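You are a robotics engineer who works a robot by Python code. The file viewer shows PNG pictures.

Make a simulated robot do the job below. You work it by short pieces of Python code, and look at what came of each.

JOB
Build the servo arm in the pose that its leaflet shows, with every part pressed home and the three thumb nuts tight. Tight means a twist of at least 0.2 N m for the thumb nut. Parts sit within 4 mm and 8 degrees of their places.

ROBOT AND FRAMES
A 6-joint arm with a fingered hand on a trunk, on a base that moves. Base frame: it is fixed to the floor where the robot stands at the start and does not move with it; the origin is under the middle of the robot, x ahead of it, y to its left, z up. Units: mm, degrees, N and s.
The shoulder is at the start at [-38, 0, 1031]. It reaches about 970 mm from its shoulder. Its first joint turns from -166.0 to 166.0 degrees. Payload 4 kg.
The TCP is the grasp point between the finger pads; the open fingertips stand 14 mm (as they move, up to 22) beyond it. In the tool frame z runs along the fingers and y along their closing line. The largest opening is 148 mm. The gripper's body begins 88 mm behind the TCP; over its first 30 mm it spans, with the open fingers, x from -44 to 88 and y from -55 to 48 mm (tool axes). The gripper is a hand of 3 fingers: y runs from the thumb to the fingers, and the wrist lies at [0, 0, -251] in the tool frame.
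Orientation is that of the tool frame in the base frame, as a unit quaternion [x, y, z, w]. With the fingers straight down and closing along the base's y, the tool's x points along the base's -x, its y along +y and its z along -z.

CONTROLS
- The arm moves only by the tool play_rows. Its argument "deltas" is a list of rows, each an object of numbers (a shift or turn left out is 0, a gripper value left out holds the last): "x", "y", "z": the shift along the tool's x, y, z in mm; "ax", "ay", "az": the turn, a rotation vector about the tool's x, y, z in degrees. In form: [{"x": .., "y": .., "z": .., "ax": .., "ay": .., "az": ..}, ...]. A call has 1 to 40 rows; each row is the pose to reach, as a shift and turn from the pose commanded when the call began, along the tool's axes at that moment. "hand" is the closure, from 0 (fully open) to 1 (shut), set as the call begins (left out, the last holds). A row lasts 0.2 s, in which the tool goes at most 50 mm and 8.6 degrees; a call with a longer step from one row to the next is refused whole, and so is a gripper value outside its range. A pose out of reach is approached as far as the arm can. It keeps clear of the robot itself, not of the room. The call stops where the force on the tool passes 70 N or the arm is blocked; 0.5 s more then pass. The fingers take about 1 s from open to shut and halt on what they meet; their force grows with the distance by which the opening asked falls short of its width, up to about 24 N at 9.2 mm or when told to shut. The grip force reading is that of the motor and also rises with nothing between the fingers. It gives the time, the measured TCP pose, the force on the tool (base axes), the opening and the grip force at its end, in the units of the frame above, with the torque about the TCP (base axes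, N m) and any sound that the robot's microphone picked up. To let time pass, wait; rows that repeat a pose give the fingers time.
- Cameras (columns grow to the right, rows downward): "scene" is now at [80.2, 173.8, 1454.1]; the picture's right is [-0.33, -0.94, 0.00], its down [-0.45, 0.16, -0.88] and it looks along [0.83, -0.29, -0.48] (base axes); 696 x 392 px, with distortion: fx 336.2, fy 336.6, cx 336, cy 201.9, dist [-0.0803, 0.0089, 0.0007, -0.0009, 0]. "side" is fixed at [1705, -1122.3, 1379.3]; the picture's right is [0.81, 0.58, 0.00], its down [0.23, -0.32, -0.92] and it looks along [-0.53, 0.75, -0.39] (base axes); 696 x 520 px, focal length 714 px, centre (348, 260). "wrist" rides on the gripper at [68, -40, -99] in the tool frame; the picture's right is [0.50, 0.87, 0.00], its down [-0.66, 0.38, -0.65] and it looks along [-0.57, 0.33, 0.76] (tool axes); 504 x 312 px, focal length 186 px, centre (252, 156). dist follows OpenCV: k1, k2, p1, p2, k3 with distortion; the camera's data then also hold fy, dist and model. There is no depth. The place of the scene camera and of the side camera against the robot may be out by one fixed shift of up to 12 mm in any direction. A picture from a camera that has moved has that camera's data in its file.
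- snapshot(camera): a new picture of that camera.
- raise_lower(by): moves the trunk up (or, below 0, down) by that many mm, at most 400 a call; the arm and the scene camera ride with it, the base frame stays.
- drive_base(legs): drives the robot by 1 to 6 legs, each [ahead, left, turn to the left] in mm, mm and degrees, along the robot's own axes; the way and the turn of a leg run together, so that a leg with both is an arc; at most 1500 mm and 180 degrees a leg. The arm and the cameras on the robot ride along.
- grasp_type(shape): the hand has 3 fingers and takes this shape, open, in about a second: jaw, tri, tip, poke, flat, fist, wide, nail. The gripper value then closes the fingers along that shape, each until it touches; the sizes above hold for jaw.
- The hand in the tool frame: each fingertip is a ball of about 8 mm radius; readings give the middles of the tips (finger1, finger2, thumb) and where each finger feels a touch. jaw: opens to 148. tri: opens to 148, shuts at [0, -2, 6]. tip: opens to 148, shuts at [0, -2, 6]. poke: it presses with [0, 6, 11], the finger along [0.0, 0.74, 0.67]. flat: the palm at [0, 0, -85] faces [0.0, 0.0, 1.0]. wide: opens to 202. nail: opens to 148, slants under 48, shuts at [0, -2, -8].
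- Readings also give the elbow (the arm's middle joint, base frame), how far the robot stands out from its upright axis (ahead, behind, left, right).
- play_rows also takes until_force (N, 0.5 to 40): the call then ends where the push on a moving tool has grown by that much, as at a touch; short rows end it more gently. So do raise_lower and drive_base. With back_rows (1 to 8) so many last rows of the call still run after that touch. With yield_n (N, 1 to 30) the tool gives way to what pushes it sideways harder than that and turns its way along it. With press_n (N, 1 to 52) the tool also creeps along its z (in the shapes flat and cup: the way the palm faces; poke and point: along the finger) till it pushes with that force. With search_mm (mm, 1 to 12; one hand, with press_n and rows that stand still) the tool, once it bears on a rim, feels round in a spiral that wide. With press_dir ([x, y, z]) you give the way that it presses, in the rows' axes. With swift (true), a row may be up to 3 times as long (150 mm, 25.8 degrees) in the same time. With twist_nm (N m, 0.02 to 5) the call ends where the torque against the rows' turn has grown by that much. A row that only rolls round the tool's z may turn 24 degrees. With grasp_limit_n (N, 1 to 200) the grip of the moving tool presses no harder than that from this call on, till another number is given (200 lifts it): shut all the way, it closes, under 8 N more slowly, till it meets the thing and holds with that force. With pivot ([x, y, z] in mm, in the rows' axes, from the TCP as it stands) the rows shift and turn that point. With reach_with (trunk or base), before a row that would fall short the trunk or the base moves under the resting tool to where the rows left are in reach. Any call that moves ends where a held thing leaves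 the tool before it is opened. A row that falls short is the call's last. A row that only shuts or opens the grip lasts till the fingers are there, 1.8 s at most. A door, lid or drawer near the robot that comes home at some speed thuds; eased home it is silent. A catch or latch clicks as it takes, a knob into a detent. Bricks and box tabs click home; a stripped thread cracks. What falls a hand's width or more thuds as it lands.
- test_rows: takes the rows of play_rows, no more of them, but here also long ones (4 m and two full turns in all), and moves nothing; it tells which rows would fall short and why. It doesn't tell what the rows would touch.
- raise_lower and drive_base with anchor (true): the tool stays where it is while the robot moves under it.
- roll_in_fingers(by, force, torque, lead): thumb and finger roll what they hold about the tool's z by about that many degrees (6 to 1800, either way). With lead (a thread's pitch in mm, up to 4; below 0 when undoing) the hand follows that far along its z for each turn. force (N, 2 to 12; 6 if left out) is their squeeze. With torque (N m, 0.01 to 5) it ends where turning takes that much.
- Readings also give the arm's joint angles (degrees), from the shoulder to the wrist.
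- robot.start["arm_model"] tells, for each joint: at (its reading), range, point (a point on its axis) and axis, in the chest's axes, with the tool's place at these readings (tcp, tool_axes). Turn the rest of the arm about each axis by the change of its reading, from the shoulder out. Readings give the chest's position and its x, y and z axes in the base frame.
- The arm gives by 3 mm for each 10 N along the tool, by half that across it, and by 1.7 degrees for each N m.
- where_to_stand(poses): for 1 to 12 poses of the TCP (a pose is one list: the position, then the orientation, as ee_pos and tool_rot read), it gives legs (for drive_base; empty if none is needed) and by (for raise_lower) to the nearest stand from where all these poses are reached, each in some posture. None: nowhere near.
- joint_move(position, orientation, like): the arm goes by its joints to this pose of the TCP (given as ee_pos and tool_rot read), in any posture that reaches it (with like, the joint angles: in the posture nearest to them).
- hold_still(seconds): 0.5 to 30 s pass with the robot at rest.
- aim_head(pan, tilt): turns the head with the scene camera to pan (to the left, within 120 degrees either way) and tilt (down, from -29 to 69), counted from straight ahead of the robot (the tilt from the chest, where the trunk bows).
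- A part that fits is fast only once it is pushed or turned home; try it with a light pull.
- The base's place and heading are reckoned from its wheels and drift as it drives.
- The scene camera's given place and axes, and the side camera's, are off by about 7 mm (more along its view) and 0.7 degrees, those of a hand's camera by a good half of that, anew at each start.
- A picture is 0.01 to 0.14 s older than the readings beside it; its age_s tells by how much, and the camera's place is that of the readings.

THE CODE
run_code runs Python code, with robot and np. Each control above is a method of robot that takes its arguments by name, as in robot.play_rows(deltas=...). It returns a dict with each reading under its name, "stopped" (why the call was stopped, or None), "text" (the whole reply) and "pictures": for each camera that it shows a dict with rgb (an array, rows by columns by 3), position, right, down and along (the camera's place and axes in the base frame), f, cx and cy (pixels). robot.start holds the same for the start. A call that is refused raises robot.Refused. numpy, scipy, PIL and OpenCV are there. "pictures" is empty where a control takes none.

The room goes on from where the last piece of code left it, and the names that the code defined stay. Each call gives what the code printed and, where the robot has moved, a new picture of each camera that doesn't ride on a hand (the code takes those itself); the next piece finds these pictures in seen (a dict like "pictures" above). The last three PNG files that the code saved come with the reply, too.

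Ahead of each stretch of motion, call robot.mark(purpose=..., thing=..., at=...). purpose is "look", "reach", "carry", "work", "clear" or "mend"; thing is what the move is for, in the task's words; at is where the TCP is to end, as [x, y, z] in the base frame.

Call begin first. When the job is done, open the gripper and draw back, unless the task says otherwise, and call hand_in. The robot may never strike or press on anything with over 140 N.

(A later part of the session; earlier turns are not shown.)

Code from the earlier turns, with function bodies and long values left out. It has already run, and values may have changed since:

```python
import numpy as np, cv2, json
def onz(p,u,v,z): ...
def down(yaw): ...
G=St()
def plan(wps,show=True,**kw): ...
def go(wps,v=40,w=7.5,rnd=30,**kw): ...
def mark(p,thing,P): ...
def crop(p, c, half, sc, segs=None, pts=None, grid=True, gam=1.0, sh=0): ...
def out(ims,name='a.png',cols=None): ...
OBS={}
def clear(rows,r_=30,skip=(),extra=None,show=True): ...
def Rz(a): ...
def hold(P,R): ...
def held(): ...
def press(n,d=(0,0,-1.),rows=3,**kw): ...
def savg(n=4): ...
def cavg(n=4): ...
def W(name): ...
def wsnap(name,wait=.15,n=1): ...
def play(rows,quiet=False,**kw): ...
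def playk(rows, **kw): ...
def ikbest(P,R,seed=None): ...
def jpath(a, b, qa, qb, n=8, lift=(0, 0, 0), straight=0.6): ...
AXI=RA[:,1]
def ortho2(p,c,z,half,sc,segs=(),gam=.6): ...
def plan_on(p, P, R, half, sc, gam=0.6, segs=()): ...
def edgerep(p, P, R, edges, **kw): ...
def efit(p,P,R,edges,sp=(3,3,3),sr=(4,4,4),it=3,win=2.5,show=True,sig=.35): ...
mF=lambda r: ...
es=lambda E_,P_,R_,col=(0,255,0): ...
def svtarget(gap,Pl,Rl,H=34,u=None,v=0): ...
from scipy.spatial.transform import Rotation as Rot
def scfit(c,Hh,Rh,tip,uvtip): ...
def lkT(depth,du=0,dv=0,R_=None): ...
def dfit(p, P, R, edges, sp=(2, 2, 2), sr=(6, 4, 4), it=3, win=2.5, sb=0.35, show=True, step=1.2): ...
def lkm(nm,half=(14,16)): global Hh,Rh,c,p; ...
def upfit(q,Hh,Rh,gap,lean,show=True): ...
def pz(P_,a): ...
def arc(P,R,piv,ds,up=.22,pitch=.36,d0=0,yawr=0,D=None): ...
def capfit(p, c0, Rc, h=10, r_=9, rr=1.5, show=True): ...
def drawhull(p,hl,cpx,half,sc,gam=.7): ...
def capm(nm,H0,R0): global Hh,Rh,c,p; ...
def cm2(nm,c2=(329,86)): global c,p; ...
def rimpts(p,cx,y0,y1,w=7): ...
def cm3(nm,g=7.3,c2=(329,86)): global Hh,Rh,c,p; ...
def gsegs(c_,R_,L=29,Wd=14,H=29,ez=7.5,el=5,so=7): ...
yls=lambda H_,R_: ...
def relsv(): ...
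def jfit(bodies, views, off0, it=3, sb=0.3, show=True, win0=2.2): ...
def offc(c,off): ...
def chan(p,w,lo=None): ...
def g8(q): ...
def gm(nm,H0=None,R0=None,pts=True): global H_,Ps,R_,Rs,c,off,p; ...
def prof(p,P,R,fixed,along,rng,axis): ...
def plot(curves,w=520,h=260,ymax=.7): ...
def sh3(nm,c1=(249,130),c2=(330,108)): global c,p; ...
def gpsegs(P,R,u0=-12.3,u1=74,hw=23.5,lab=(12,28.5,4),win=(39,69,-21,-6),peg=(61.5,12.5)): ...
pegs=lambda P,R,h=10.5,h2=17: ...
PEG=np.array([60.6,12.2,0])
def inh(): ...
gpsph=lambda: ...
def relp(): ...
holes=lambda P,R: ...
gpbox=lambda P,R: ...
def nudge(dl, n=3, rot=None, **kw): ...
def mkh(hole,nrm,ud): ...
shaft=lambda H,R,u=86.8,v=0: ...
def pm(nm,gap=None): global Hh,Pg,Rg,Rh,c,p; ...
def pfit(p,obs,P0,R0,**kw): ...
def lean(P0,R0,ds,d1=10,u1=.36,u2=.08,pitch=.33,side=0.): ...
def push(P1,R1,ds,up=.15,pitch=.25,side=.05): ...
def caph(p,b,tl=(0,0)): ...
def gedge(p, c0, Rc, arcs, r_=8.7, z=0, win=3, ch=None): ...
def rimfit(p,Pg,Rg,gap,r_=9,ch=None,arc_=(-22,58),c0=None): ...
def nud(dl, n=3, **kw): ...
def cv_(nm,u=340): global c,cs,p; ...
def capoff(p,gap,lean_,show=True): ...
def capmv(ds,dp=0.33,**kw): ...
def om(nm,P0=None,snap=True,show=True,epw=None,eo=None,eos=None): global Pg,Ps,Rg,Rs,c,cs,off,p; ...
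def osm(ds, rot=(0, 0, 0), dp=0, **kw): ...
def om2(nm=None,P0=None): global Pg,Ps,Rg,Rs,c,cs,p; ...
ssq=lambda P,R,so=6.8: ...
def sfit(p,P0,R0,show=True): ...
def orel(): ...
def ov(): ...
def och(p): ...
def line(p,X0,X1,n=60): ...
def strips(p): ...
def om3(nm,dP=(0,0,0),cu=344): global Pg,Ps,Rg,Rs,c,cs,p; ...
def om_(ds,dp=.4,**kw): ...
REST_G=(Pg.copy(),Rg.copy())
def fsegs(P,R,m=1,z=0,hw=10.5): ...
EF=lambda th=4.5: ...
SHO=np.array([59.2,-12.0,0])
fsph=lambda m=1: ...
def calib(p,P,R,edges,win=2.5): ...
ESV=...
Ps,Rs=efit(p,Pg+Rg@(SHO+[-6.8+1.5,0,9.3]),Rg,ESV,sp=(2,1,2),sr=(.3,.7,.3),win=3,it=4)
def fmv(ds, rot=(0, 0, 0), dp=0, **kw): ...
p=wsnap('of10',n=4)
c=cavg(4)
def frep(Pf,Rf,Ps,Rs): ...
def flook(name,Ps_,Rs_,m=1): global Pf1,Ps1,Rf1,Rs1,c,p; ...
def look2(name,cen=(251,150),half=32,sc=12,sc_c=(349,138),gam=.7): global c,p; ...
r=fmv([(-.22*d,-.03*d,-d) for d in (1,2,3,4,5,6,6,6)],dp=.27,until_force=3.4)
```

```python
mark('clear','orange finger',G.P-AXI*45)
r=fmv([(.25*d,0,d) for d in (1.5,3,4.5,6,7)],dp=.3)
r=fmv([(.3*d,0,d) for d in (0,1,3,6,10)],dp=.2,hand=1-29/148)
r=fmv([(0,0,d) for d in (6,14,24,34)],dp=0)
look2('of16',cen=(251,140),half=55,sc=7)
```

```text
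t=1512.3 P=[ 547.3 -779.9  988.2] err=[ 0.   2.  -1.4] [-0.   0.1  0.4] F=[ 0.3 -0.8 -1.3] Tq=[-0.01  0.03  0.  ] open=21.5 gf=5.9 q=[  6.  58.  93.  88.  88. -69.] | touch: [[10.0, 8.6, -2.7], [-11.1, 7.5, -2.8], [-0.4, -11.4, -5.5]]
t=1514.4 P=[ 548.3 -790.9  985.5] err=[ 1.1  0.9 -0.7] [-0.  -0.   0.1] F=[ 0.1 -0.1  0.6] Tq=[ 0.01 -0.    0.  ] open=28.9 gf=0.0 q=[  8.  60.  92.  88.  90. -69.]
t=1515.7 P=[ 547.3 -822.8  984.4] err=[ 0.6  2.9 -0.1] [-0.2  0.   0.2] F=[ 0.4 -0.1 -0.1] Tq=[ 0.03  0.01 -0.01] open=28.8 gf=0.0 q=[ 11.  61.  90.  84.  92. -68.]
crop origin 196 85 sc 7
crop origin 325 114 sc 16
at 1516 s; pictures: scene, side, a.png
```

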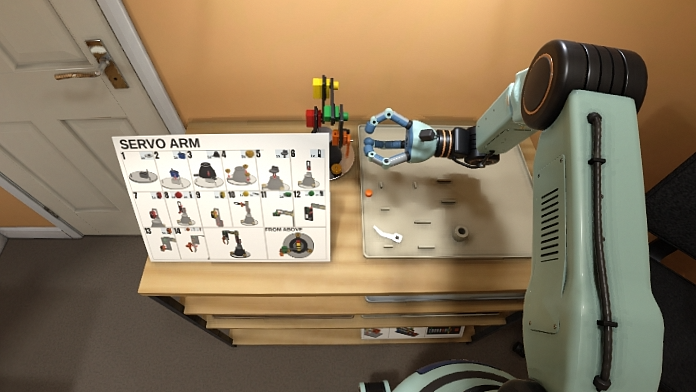

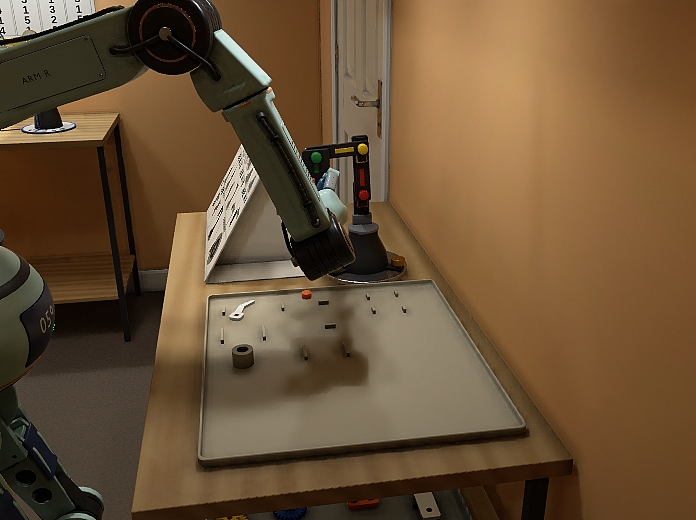

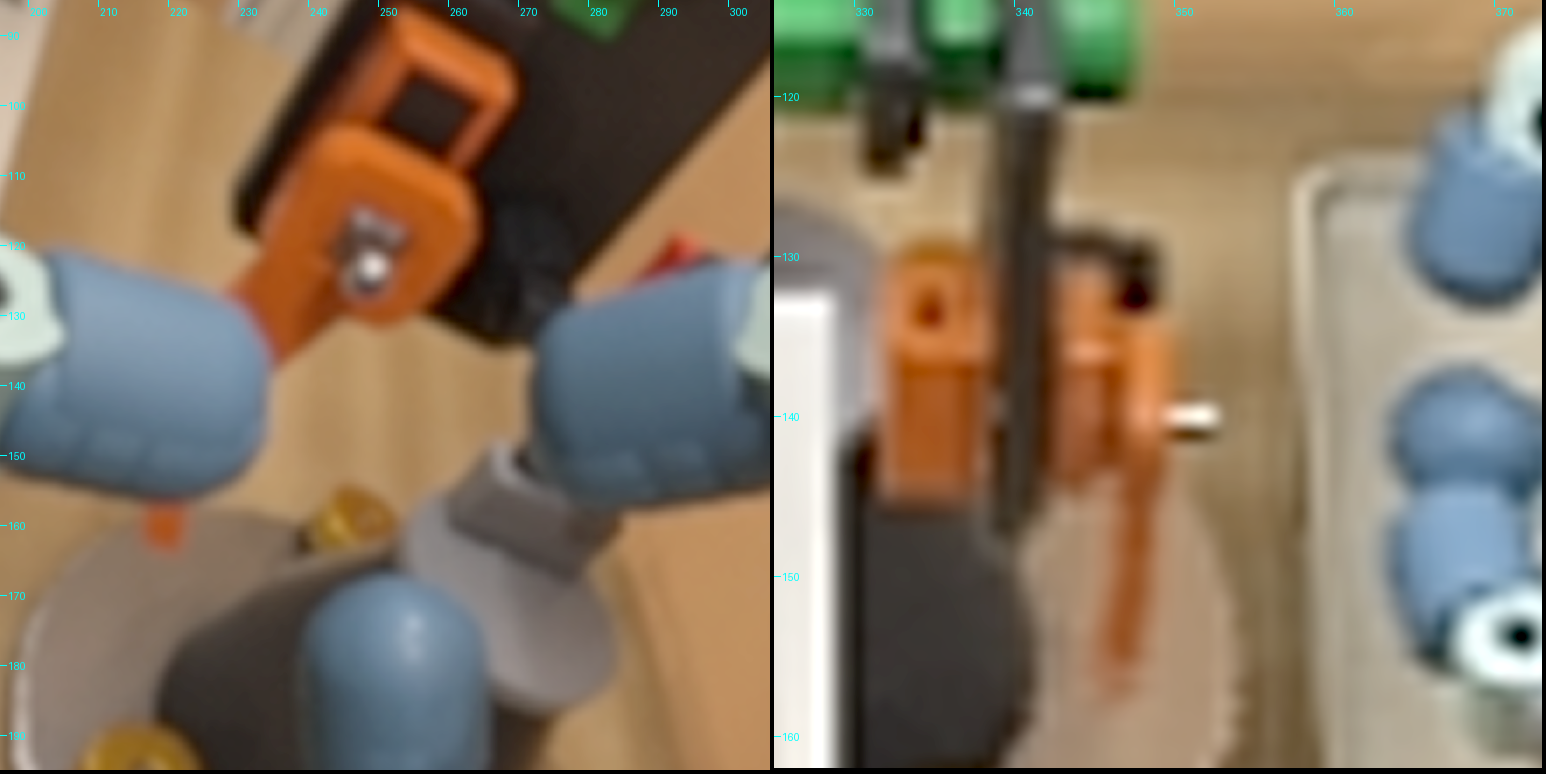

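```python
p=wsnap('of17',n=8)
Ps2,Rs2=efit(p,Ps+[0.3,2,0],Rs,ESV,sp=(3,3,2),sr=(.7,.7,.7))
Pg=Ps2-Rs2@np.array([SHO[0]-6.8,SHO[1],9.3])
print(Pg,PEG,SHO)
Po=Ps2+Rs2@[6.8,0,8.1]
sg=fsegs(Po,Rs2)+es(ESV,Ps2,Rs2,(255,255,0))+[(s,(0,255,255)) for s in pegs(Pg,Rs2,11,17.5)]
out([crop(p,(257,115),32,12,None,gam=.4),crop(p,(257,115),32,12,sg,gam=.4)],'a.png')
c=cavg(4)
out([crop(c,(388,235),(30,22),14,None,gam=1.3)],'b.png')
```

```text
efit P [ 545.64 -779.1   991.45] d [-1.11  0.39  0.64 -0.56 -0.28 -0.03] +- [0.59 1.42 0.54 0.91 0.65 0.68] rms 0.19 21
[ 555.3  -770.9  1044.51] [60.6 12.2  0. ] [ 59.2 -12.    0. ]
crop origin 225 83 sc 12
crop origin 225 83 sc 12
crop origin 358 213 sc 14
at 1516 s; pictures: a.png, b.png
```

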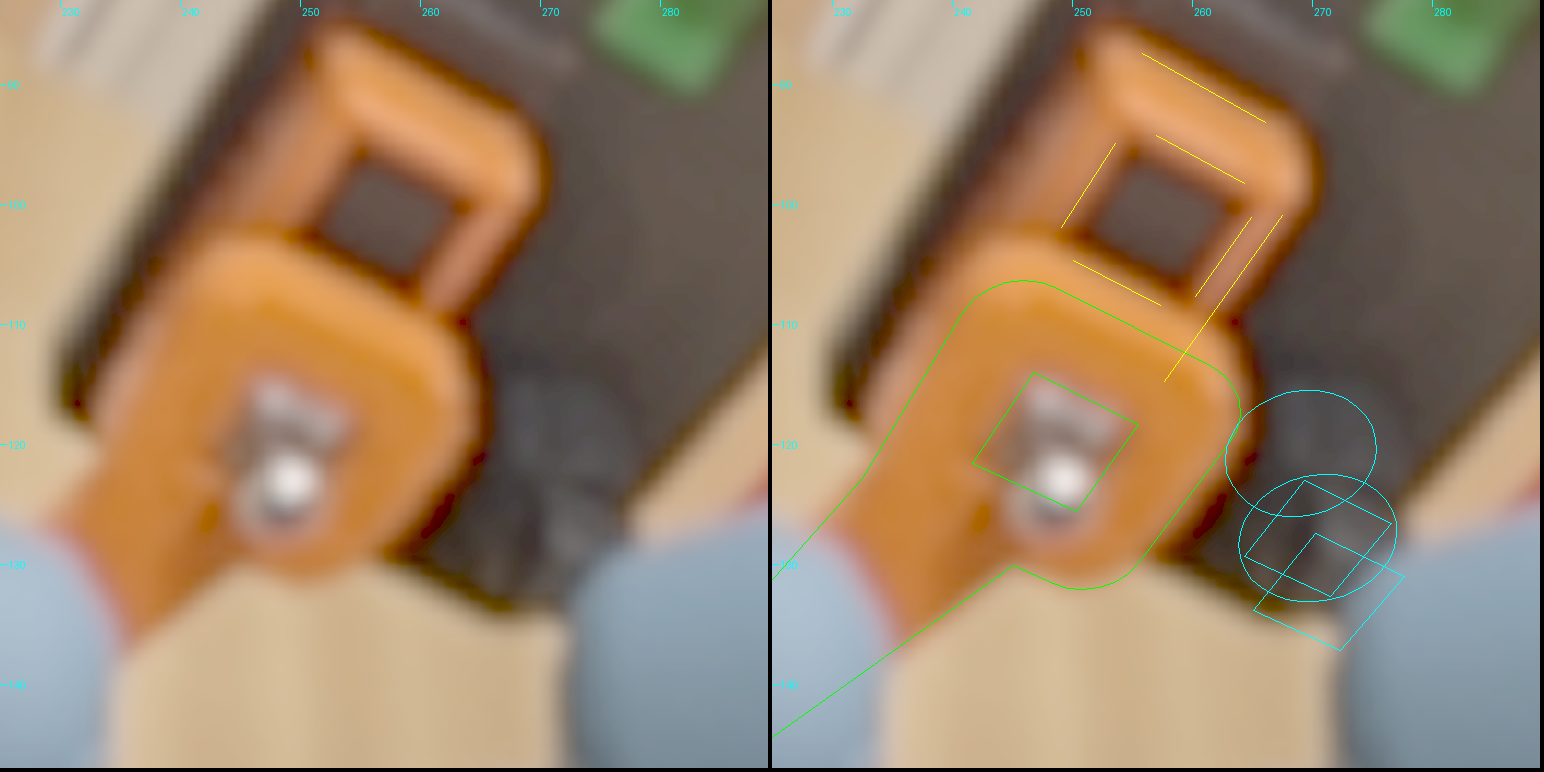

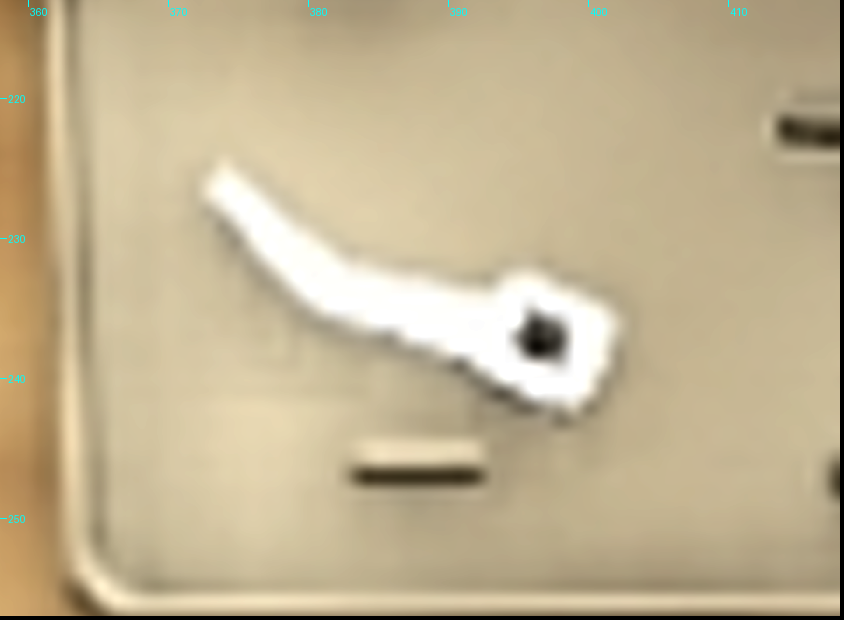

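```python
c2=offc(c,[0.2,-5.6]);s_=savg(4)
for nm,uv,z in (('hole',(396.6,237.0),809),('tip',(373.8,225.7),809),('stickL',(383,245.2),808),('stickR',(392.6,245.2),808),('stick far',(388,244.2),808),('stick near',(388,246.1),808)):
    print(nm,onz(c2,uv[0],uv[1],z).round(1),onz(c,uv[0],uv[1],z).round(1))
hW=onz(c2,396.6,237.0,809)
def flat(yaw): return Rz(yaw)
sg=fsegs(hW,Rz(62),m=-1)
out([ortho2(c2,hW+[5,15,0],809,(45,55),7,sg,gam=1.6),crop(s_,(235,310),(28,28),13,None,gam=1)],'a.png')
print(G.r['fingertips'])
```

```text
hole [ 395.3 -901.   809. ] [ 410. -903.  809.]
tip [ 426.3 -848.7  809. ] [ 441.6 -850.3  809. ]
stickL [ 375.3 -866.8  808. ] [ 389.6 -868.5  808. ]
stickR [ 374.8 -889.4  808. ] [ 389.2 -891.4  808. ]
stick far [ 377.6 -878.8  808. ] [ 392.  -880.7  808. ]
stick near [ 372.8 -878.4  808. ] [ 387.1 -880.2  808. ]
crop origin 207 282 sc 13
[[18.9, 11.2, -8.4], [-19.3, 11.2, -7.8], [0.1, -22.5, -8.0]]
at 1516 s; pictures: a.png
```

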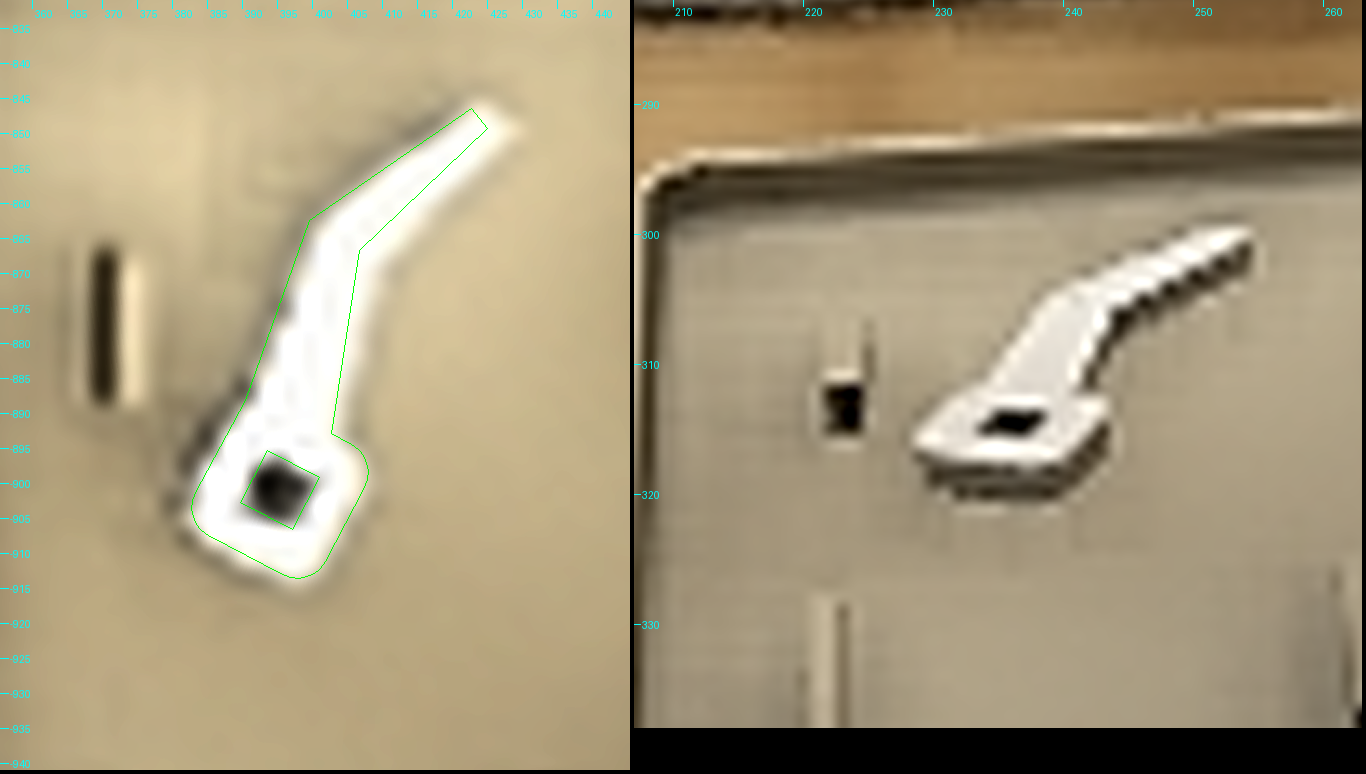

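```python
hW=np.array([396,-901.7,809.]);yW=61
RW=down(yW+90-180);b=(hW+[0,0,42],RW)
a=(G.cmd[0]+[-8,-22,-2],G.cmd[1])
qa=ikbest(*a);qb=ikbest(*b);print(qa.round(),qb.round())
wps=[a]+jpath(a,b,qa,qb,n=8,lift=(0,-25,25))
rows,e=plan(wps,v=40,w=8,rnd=25);print(len(rows),e);clear(rows,30);print(OBS.keys())
```

```text
[ 14.  60.   0.  91.  82.  93. -69.] [ -9.  36.   0. 124.  -3.  16.  40.]
n 17 maxerr 0.04 qmin [ -9.  36.  91.  -3.  16. -69.] qmax [ 14.  60. 124.  83.  93.  40.] end [ -9.  36. 124.  -3.  16.  40.] maxstep [ 3.  2.  6.  6. 12.  9.]
17 0.04178458736778645
n 17 maxerr 0.04 qmin [ -9.  36.  91.  -3.  16. -69.] qmax [ 14.  60. 124.  83.  93.  40.] end [ -9.  36. 124.  -3.  16.  40.] maxstep [ 3.  2.  6.  6. 12.  9.]
{'table': (49.3, 16, 9), 'leaflet': (55.0, 16, 37), 'peg': (59.4, 0, 9), 'osv2': (59.4, 0, 9), 'opin': (49.9, 0, 9)}
dict_keys(['wall', 'table', 'cone', 'leaflet', 'tt', 'br', 'stand', 'peg', 'rl', 'ys', 'yl', 'ycap', 'gsv', 'gpl', 'gcap', 'osv2', 'opin'])
at 1516 s; pictures: none, as the robot has not moved
```

```python
mark('reach','white finger',hW+[0,0,1])
r=go(wps,v=40,w=8,rnd=25,hand=1-3/148)
p=wsnap('wf0',n=4,wait=.3)
print(r['fingertips'])
sg=fsegs(hW,Rz(yW),m=-1)
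out([crop(p,hW+[10,15,0],(60,55),7,sg,gam=1.2),ortho2(p,hW+[5,15,0],809,(45,55),7,sg,gam=1.2)],'a.png')
```

```text
t=1519.5 P=[ 396.6 -899.2  849. ] err=[ 0.6  2.5 -2. ] [0.2 0.3 0.3] F=[0.1 0.6 0.2] Tq=[ 0.04  0.01 -0.02] open=3.1 gf=0.1 q=[ -9.  36. 123.  -2.  16.  39.]
[[7.8, 5.4, -8.2], [-8.5, 4.9, -8.3], [-0.7, -10.0, -7.3]]
crop origin 205 53 sc 7
at 1520 s; pictures: scene, side, a.png
```

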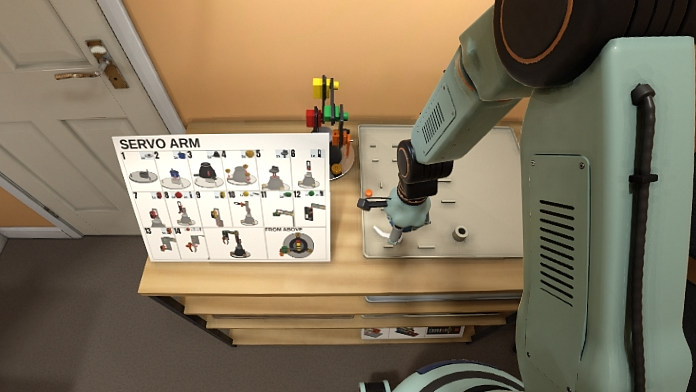

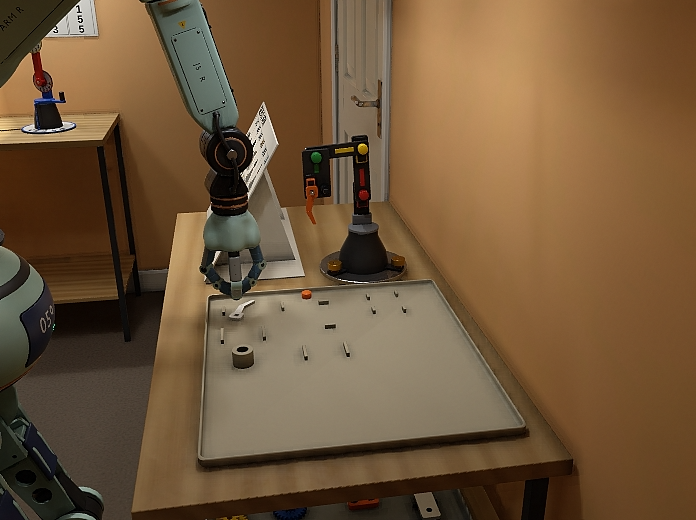

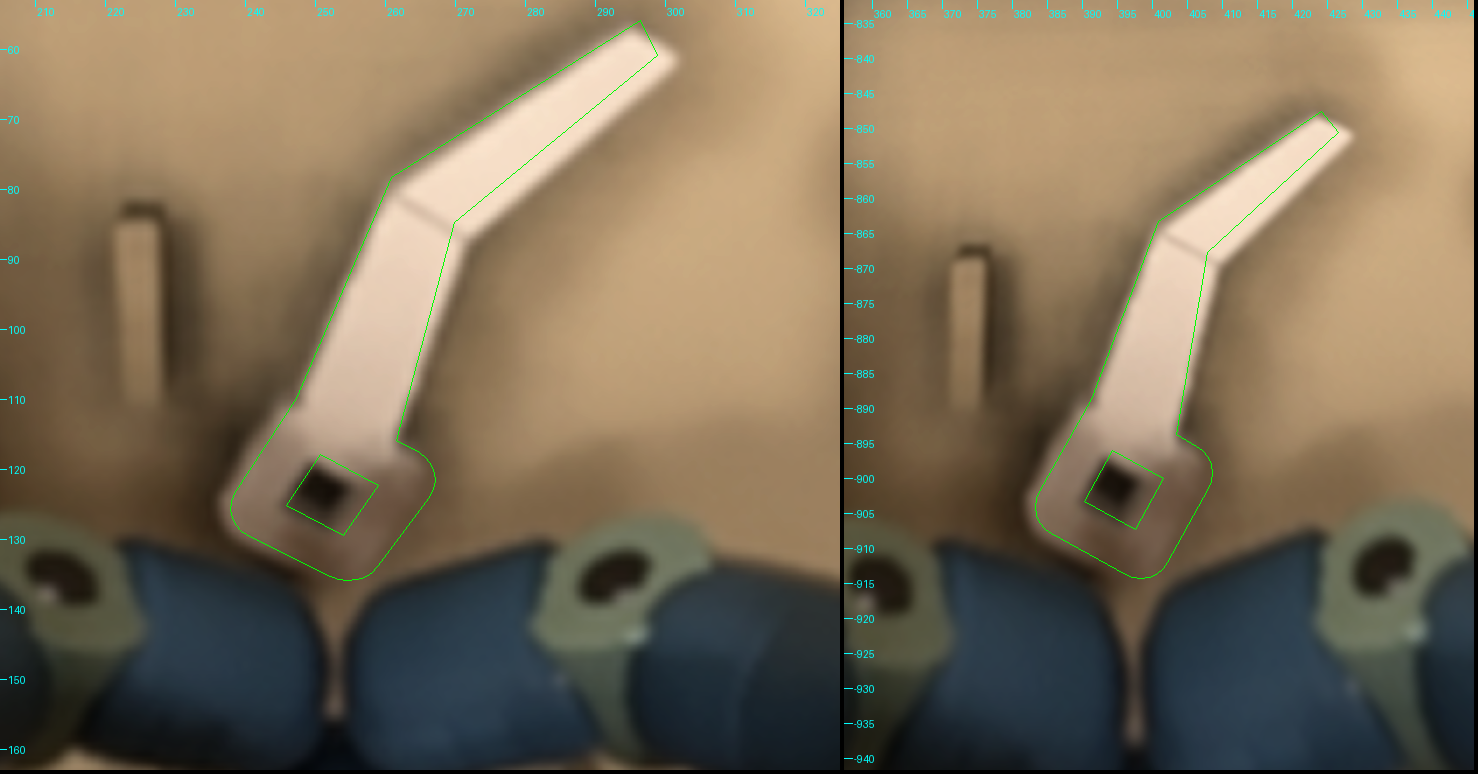

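```python
p=wsnap('wf0',n=8,wait=.1)
PW=np.array([395.3,-901.9,809.]);RWp=Rz(60)
out([plan_on(p,PW+RWp@[0,0,0],RWp,(16,16),24,gam=.7),plan_on(p,PW+RWp@[36,0,0],RWp,(20,30),13,gam=1)],'a.png')
```

```text
at 1520 s; pictures: a.png
```

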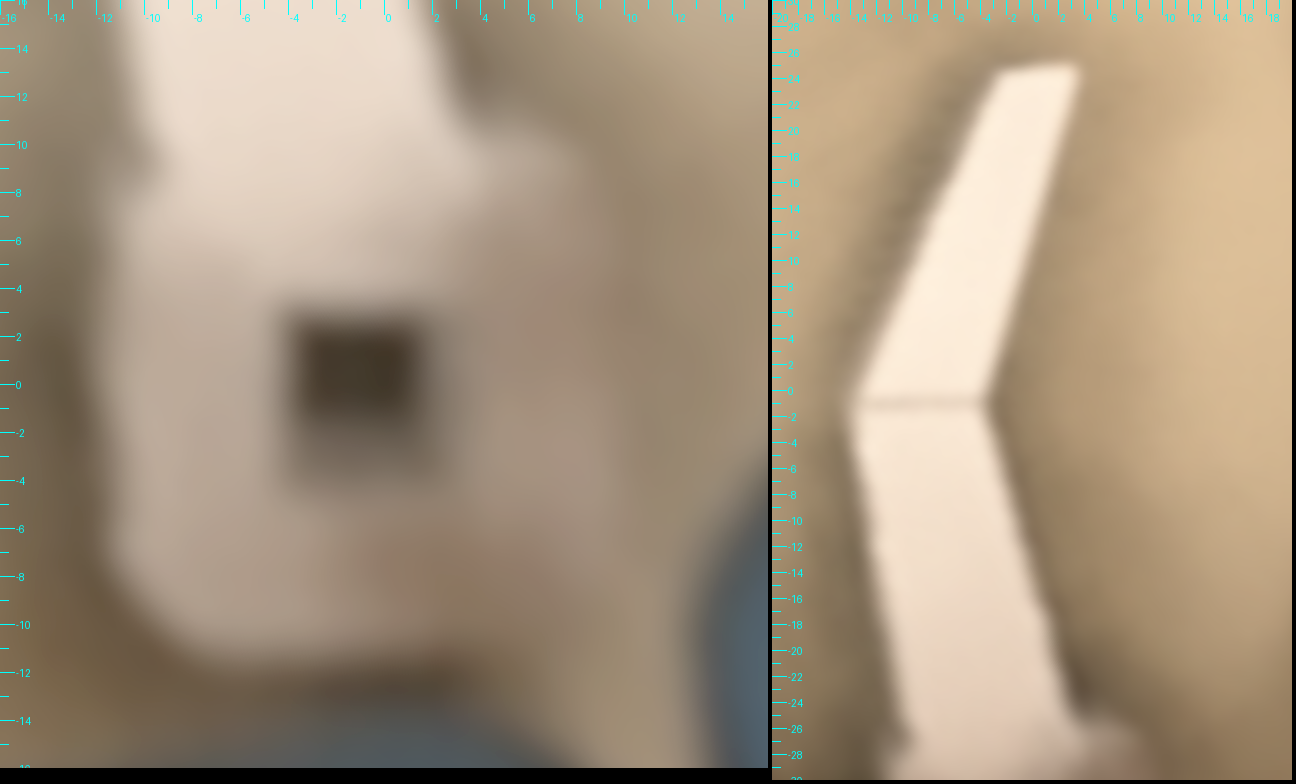

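```python
hW=np.array([394.3,-902.2,809.]);yW=60.3
EW=[((12.5,9.6,0),(33.5,12.8,0),'o1'),((38,12.15,0),(59,2.8,0),'o2'),((14.5,-3.17,0),(33.5,2.03,0),'i1'),((38,2.05,0),(59.5,-3.7,0),'i2'),((61.3,.8,0),(61.8,-3.3,0),'tip'),
    ((-10.8,-4,0),(-10.8,5,0),'top'),((-5,10.8,0),(5,10.8,0),'ho'),((3.75,-2,0),(3.75,2,0),'h1'),((-2,3.6,0),(2,3.6,0),'h+')]
edgerep(p,hW,Rz(yW),EW,win=1.5)
RW=down(yW-90);t0=hW+RW[:,1]*1.2
r=playk([(t0+[0,0,z],RW) for z in (30,18,10)])
r=play([(t0+[0,0,z],RW) for z in (7,4,2,0,-2,-4,-6,-8)],until_force=2.2)
print(r['stopped'],r.get('touch'))
p=wsnap('wf1',n=3)
out([crop(p,(255,135),(70,55),7,[(s,(0,255,0)) for s in fsegs(hW,Rz(yW),m=-1)],gam=.8)],'a.png')
```

```text
o1 11.04(1.16,9) | o2 7.27(2.92,12) | i1 -0.17(1.70,8) | i2 -0.90(1.99,12) | tip 61.49(0.25,2) | top -10.18(0.08,4) | ho 10.28(0.20,4) | h1 4.27(0.04,2) | h+ 3.78(0.09,2)
t=1520.5 P=[ 395.1 -903.2  819.6] err=[-0.3 -0.4  0.6] [-0.2 -0.1 -0.2] F=[-0.3 -0.1  0.5] Tq=[-0.01 -0.02  0.  ] open=3.1 gf=0.0 q=[ -9.  41. 123.  -5.  12.  43.]
t=1522.2 P=[ 395.5 -903.4  809.5] err=[0. 0. 0.] [0. 0. 0.] F=[0.4 0.1 0.2] Tq=[ 0.04 -0.    0.  ] open=3.3 gf=0.0 q=[ -9.  42. 122.  -5.  11.  44.] | touch: [-, -, [0.2, -8.9, 0.4]] | stopped in row 6: the force on the tool changed by as much as was asked; the commanded pose now lies on the row's line, as far along as the tool got
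stopped in row 6: the force on the tool changed by as much as was asked; the commanded pose now lies on the row's line, as far along as the tool got [None, None, [0.2, -8.9, 0.4]]
crop origin 185 80 sc 7
at 1522 s; pictures: scene, side, a.png
```

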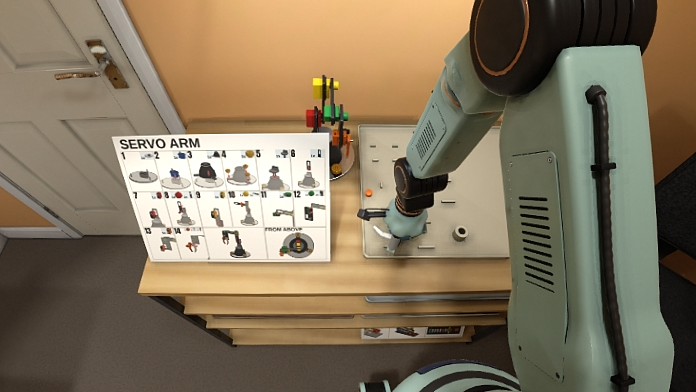

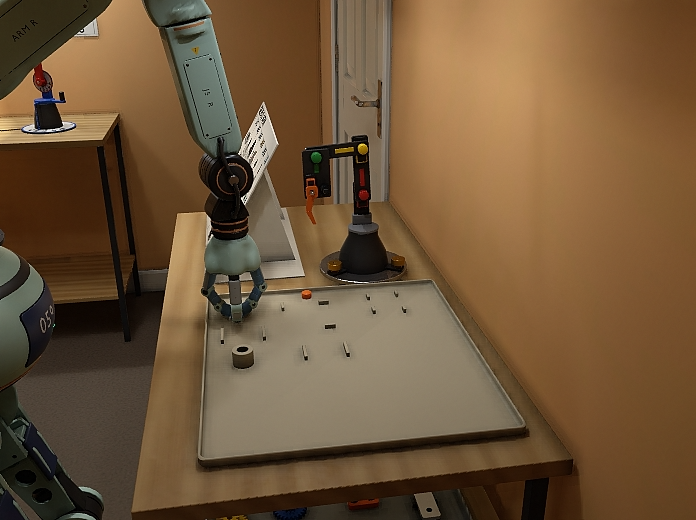

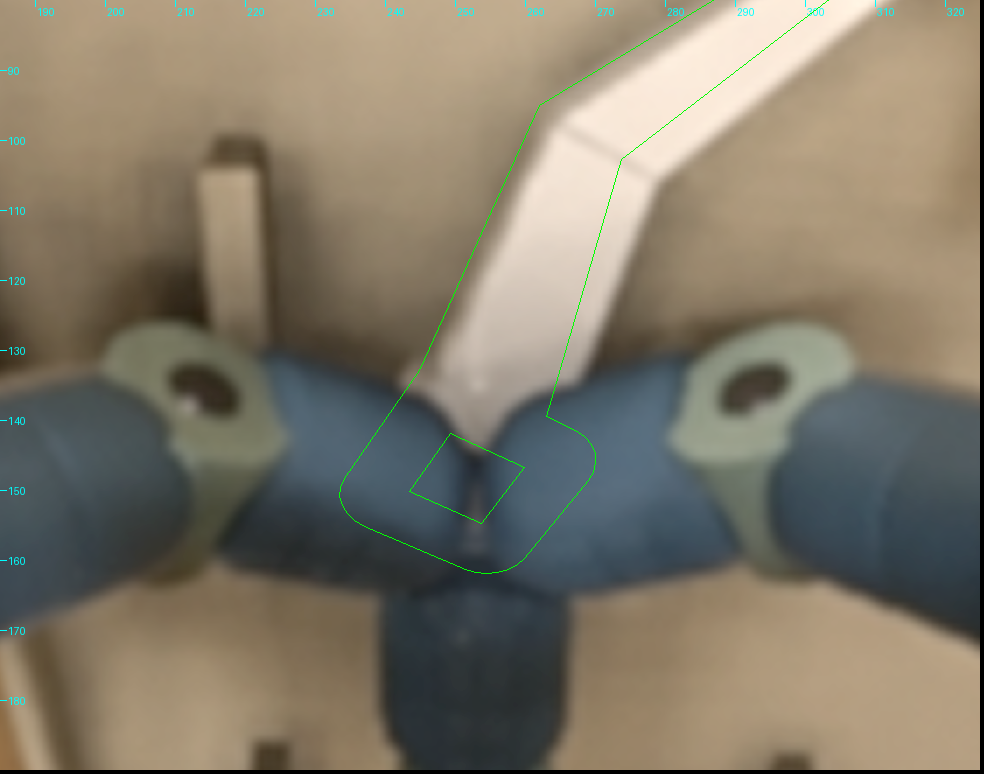

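```python
mark('work','white finger',G.P+[4,-18,0])
P0,R0=G.cmd;R0=RW
rows=[(P0,R0)]*2+[(P0+np.array([4,-18,0])*t,R0) for t in (.15,.35,.6,.85,1)]
r=play(rows,press_n=3,press_dir=[0,0,1.])
p=wsnap('wf2',n=3)
out([crop(p,(255,135),(70,55),7,[(s,(0,255,0)) for s in fsegs(hW+[4,-18,0],Rz(yW),m=-1)],gam=.8)],'a.png')
```

```text
t=1524.0 P=[ 400.3 -919.7  809.6] err=[0. 0. 0.] [0. 0. 0.] F=[-0.5 -0.4  2.6] Tq=[ 0.01 -0.01 -0.01] open=2.8 gf=0.0 q=[ -6.  42. 122.  -1.  11.  37.] | touch: [[6.5, 5.3, -1.5], [-7.0, 3.5, -1.0], [-2.1, -7.4, -0.7]]
crop origin 185 80 sc 7
at 1524 s; pictures: scene, side, a.png
```

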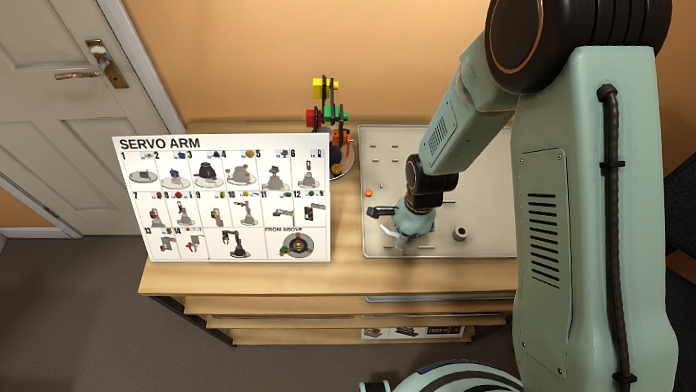

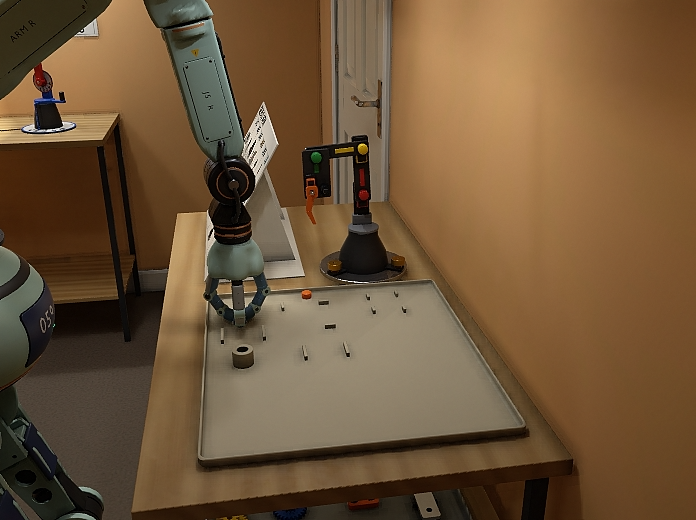

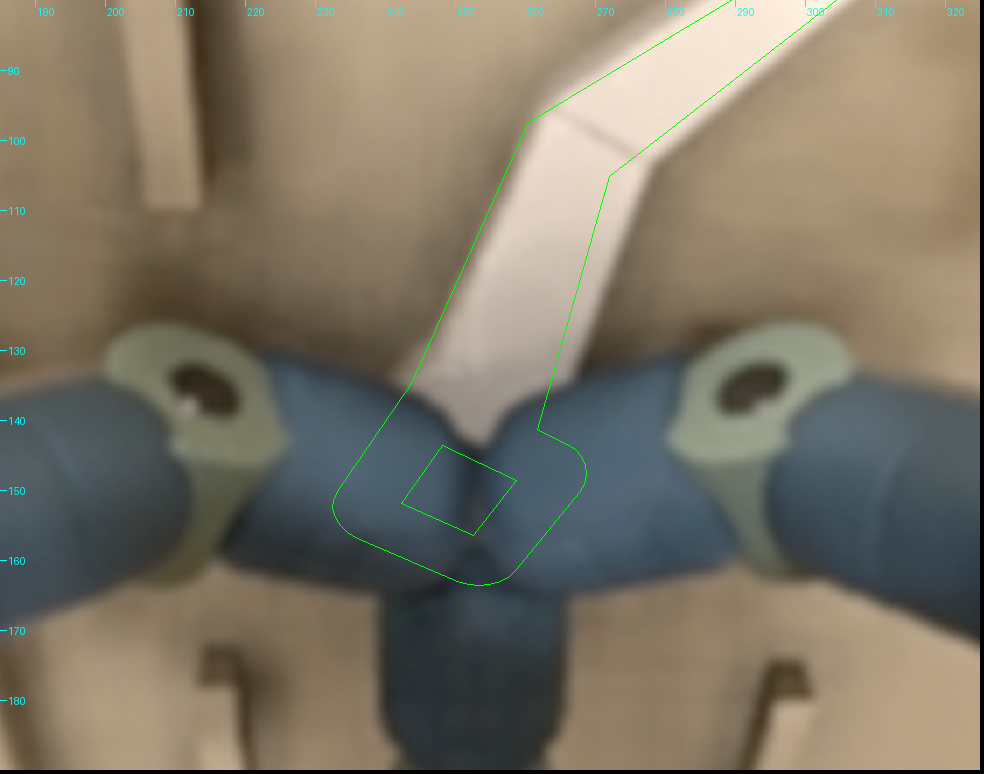

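```python
mark('reach','white finger',G.P+[0,0,-6])
P0=G.P.copy()
r=playk([(P0+[0,0,z],RW) for z in (3,7)])
r=playk([(P0+[0,0,z],RW) for z in (9,10,10)],hand=1-33/148)
p=wsnap('wf3',n=6)
EW=[((12.5,9.45,0),(33.5,12.65,0),'o1'),((38,12.0,0),(59,2.65,0),'o2'),((14.5,-2.8,0),(33.5,2.4,0),'i1'),((38,2.3,0),(59.5,-3.45,0),'i2'),((61.25,.8,0),(61.75,-3.3,0),'tip'),
    ((-10.2,-4,0),(-10.2,5,0),'top'),((-5,10.28,0),(5,10.28,0),'ho'),((4.2,-2,0),(4.2,2,0),'h1'),((-2,3.9,0),(2,3.9,0),'h+')]
p0=W('wf0');Pa,Ra=efit(p0,hW,Rz(yW),EW,sp=(2,2,.3),sr=(.1,.1,3))
Pw,Rw=efit(p,hW+[5.5,-16.5,0],Rz(yW),EW,sp=(3,3,.3),sr=(.1,.1,4),win=3)
print(np.degrees(np.arctan2(Ra[1,0],Ra[0,0])),np.degrees(np.arctan2(Rw[1,0],Rw[0,0])),G.R.T@(Pw-G.P))
out([crop(p,(260,115),(70,65),6,es(EW,Pw,Rw),gam=.8),crop(p0,(260,100),(60,55),7,es(EW,Pa,Ra),gam=.8)],'a.png')
```

```text
t=1524.8 P=[ 398.7 -920.6  816.6] err=[-1.6 -0.9  0. ] [-0.1 -0.   0.2] F=[0.4 0.3 0.7] Tq=[-0.01 -0.02  0.05] open=2.3 gf=0.0 q=[ -6.  41. 122.  -3.  12.  38.]
t=1525.8 P=[ 399.1 -922.3  820.1] err=[-1.2 -2.6  0.5] [ 0.  -0.1  0.2] F=[-0.9  0.6  0.4] Tq=[0.04 0.01 0.03] open=31.4 gf=0.0 q=[ -6.  41. 122.  -3.  12.  38.]
efit P [ 394.24 -902.15  809.  ] d [-0.06  0.05 -0.    0.01 -0.01 -0.35] +- [0.1  0.15 0.25 0.1  0.1  0.18] rms 0.19 55
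efit P [ 397.6  -920.36  809.25] d [-2.2  -1.66  0.25 -0.    0.01  0.49] +- [0.09 0.15 0.25 0.1  0.1  0.15] rms 0.21 65
59.95158619724357 60.79026618757351 [ 0.97 -2.27 10.84]
crop origin 190 50 sc 6
crop origin 200 45 sc 7
at 1526 s; pictures: scene, side, a.png
```

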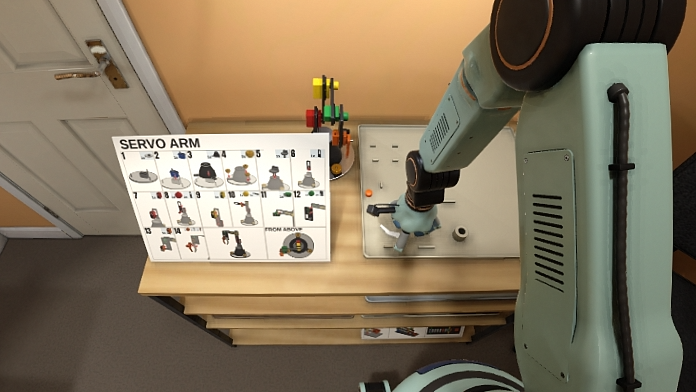

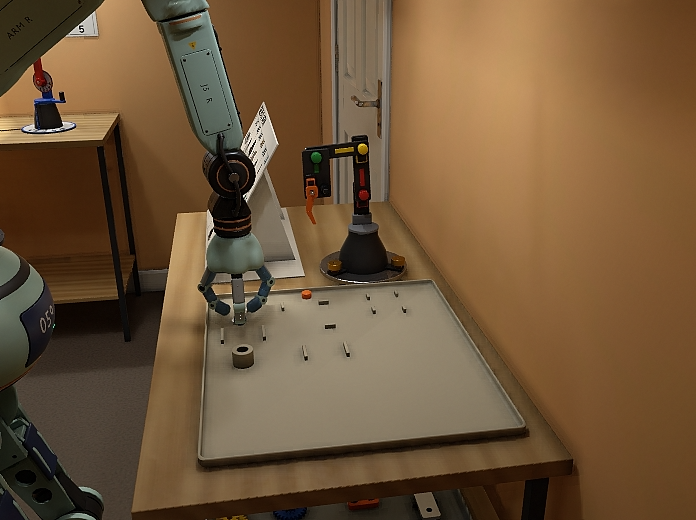

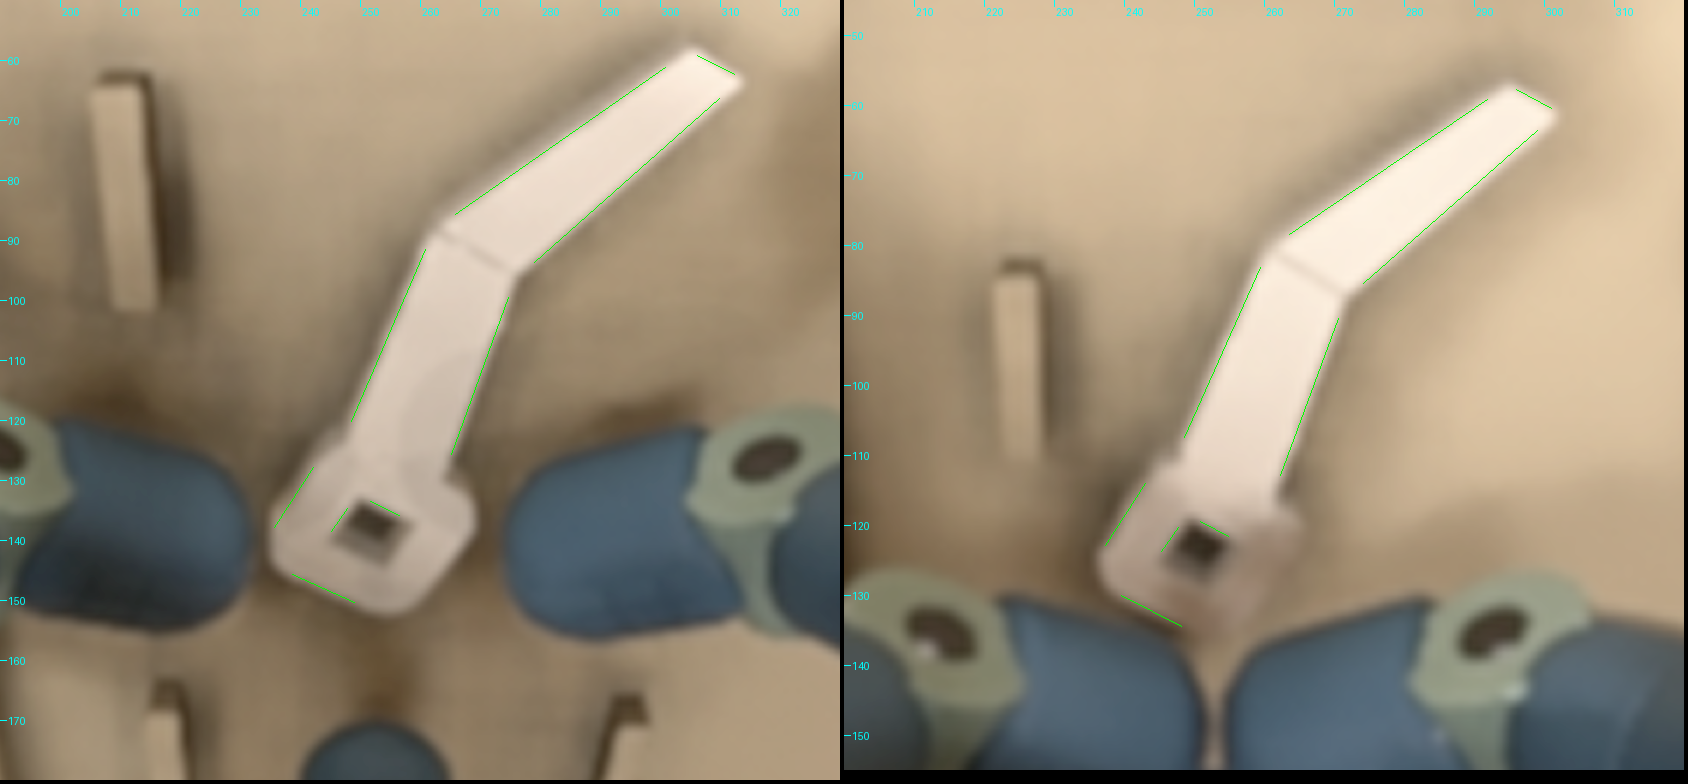

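```python
RW=down(60.8-90);P0=G.cmd[0]+G.R@[1.0,-.7,0]
r=play([(P0+[0,0,-z],RW) for z in (4,8,11,13,15,17,19,21)],until_force=2.2)
print(r['stopped'],r.get('touch'))
assert G.P[2]<806.5
r=press(3,rows=2,hand=1,grasp_limit_n=6)
print(r['fingertips'])
p=wsnap('wf4',n=4)
Pw,Rw=efit(p,np.r_[(G.P+G.R@[0,-1.6,0])[:2],809],Rz(60.8),EW,sp=(3,3,1),sr=(1,1,4),win=3)
print(G.R.T@(Pw-G.P),np.degrees(Rot.from_matrix(Rw).as_rotvec()))
out([crop(p,(260,125),(70,65),6,es(EW,Pw,Rw),gam=.8)],'a.png')
```

```text
t=1527.7 P=[ 399.1 -919.2  803.9] err=[0. 0. 0.] [0. 0. 0.] F=[-0.7 -0.3 -0.2] Tq=[ 0.02  0.04 -0.01] open=31.6 gf=0.1 q=[ -7.  43. 122.  -3.  10.  38.] | touch: [-, -, [-0.2, -22.0, 0.0]] | stopped in row 7: the force on the tool changed by as much as was asked; the commanded pose now lies on the row's line, as far along as the tool got
stopped in row 7: the force on the tool changed by as much as was asked; the commanded pose now lies on the row's line, as far along as the tool got [None, None, [-0.2, -22.0, 0.0]]
t=1529.0 P=[ 399.  -919.1  802.1] err=[0. 0. 0.] [0. 0. 0.] F=[0.7 0.1 0.7] Tq=[ 0.04 -0.02  0.02] open=22.8 gf=6.1 q=[ -7.  43. 122.  -4.  10.  38.] | mean force: [0.57, 0.48, 0.93] | touch: [[9.6, 8.5, -3.7], [-11.0, 8.7, -4.8], [0.1, -12.2, -7.0]]
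[[15.9, 8.6, -9.2], [-17.4, 9.3, -9.1], [-0.3, -17.3, -9.4]]
efit P [ 397.1  -919.37  808.06] d [-0.53 -0.99 -0.94  0.56  0.92 -1.86] +- [0.13 0.2  0.28 0.7  0.81 0.39] rms 0.36 67
[-1.12 -1.57 -5.97] [ 1.    0.53 58.94]
crop origin 190 60 sc 6
at 1529 s; pictures: scene, side, a.png
```

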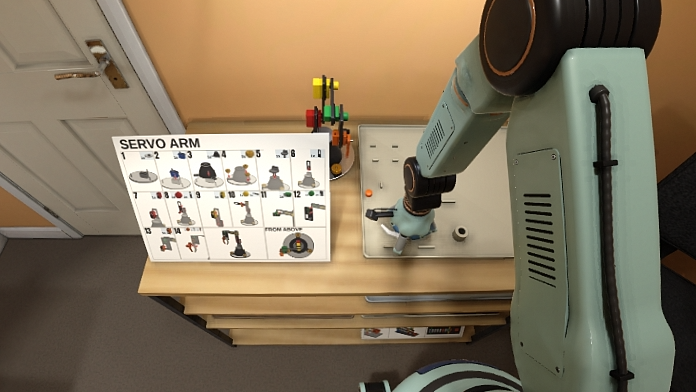

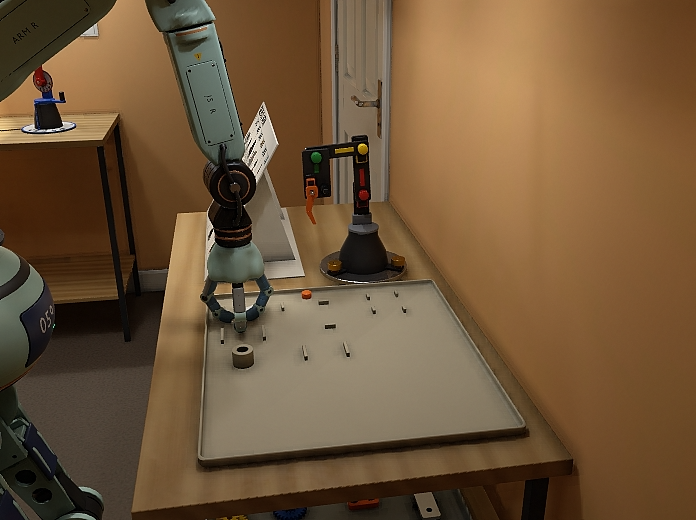

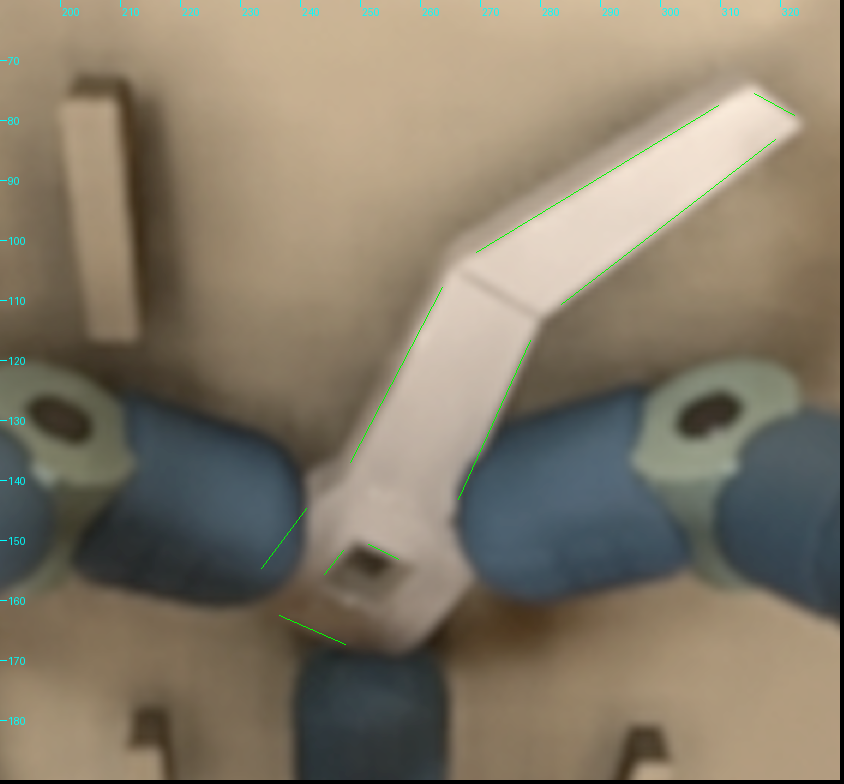

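```python
hold(Pw,Rw)
PgR=np.array([555.3,-772.5,1044.8]);Q=REST_G[1]
pegtop=PgR+Q@(PEG+[0,0,17.5]);print(pegtop)
mark('carry','white finger',pegtop+[0,12,0])
P0=G.P.copy()
r=playk([(P0+[0,0,z],RW) for z in (4,11,19,27,36,45)])
p=wsnap('wf5',n=6,wait=.5)
Pw,Rw=efit(p,*held(),EW,sp=(2,2,1.5),sr=(5,5,4),win=3)
print(G.R.T@(Pw-G.P),np.degrees(Rot.from_matrix(Rz(-60)@Rw).as_rotvec()),r['fingertips'])
out([crop(p,(270,125),(60,60),7,None,gam=.8),crop(p,(270,125),(60,60),7,es(EW,Pw,Rw),gam=.8)],'a.png')
s_=savg(4);c=cavg(4)
out([crop(s_,Pw,(28,24),12,None),crop(offc(c,[.2,-5.6]),Pw,(28,24),12,None)],'b.png')
```

```text
[ 569.44 -787.16  983.87]
t=1530.6 P=[ 400.  -919.3  848.8] err=[ 1.  -0.1  1.7] [-0.   0.2  0.1] F=[0.  0.6 0.6] Tq=[-0.01  0.01  0.01] open=22.5 gf=6.3 q=[ -7.  36. 123.  -2.  16.  37.] | touch: [[9.8, 8.9, -3.6], [-10.8, 9.0, -5.3], [-0.1, -12.0, -6.9]]
efit P [ 397.53 -918.95  854.47] d [-0.59  0.56 -0.3  -0.07  0.01 -0.01] +- [0.14 0.23 0.31 0.9  0.94 0.46] rms 0.45 68
[-0.92 -2.35 -5.66] [ 1.32  0.24 -1.16] [[15.9, 8.6, -9.2], [-17.4, 9.3, -9.1], [-0.3, -17.3, -9.4]]
crop origin 210 65 sc 7
crop origin 210 65 sc 7
crop origin 207 270 sc 12
crop origin 379 203 sc 12
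at 1531 s; pictures: scene, side, a.png, b.png
```

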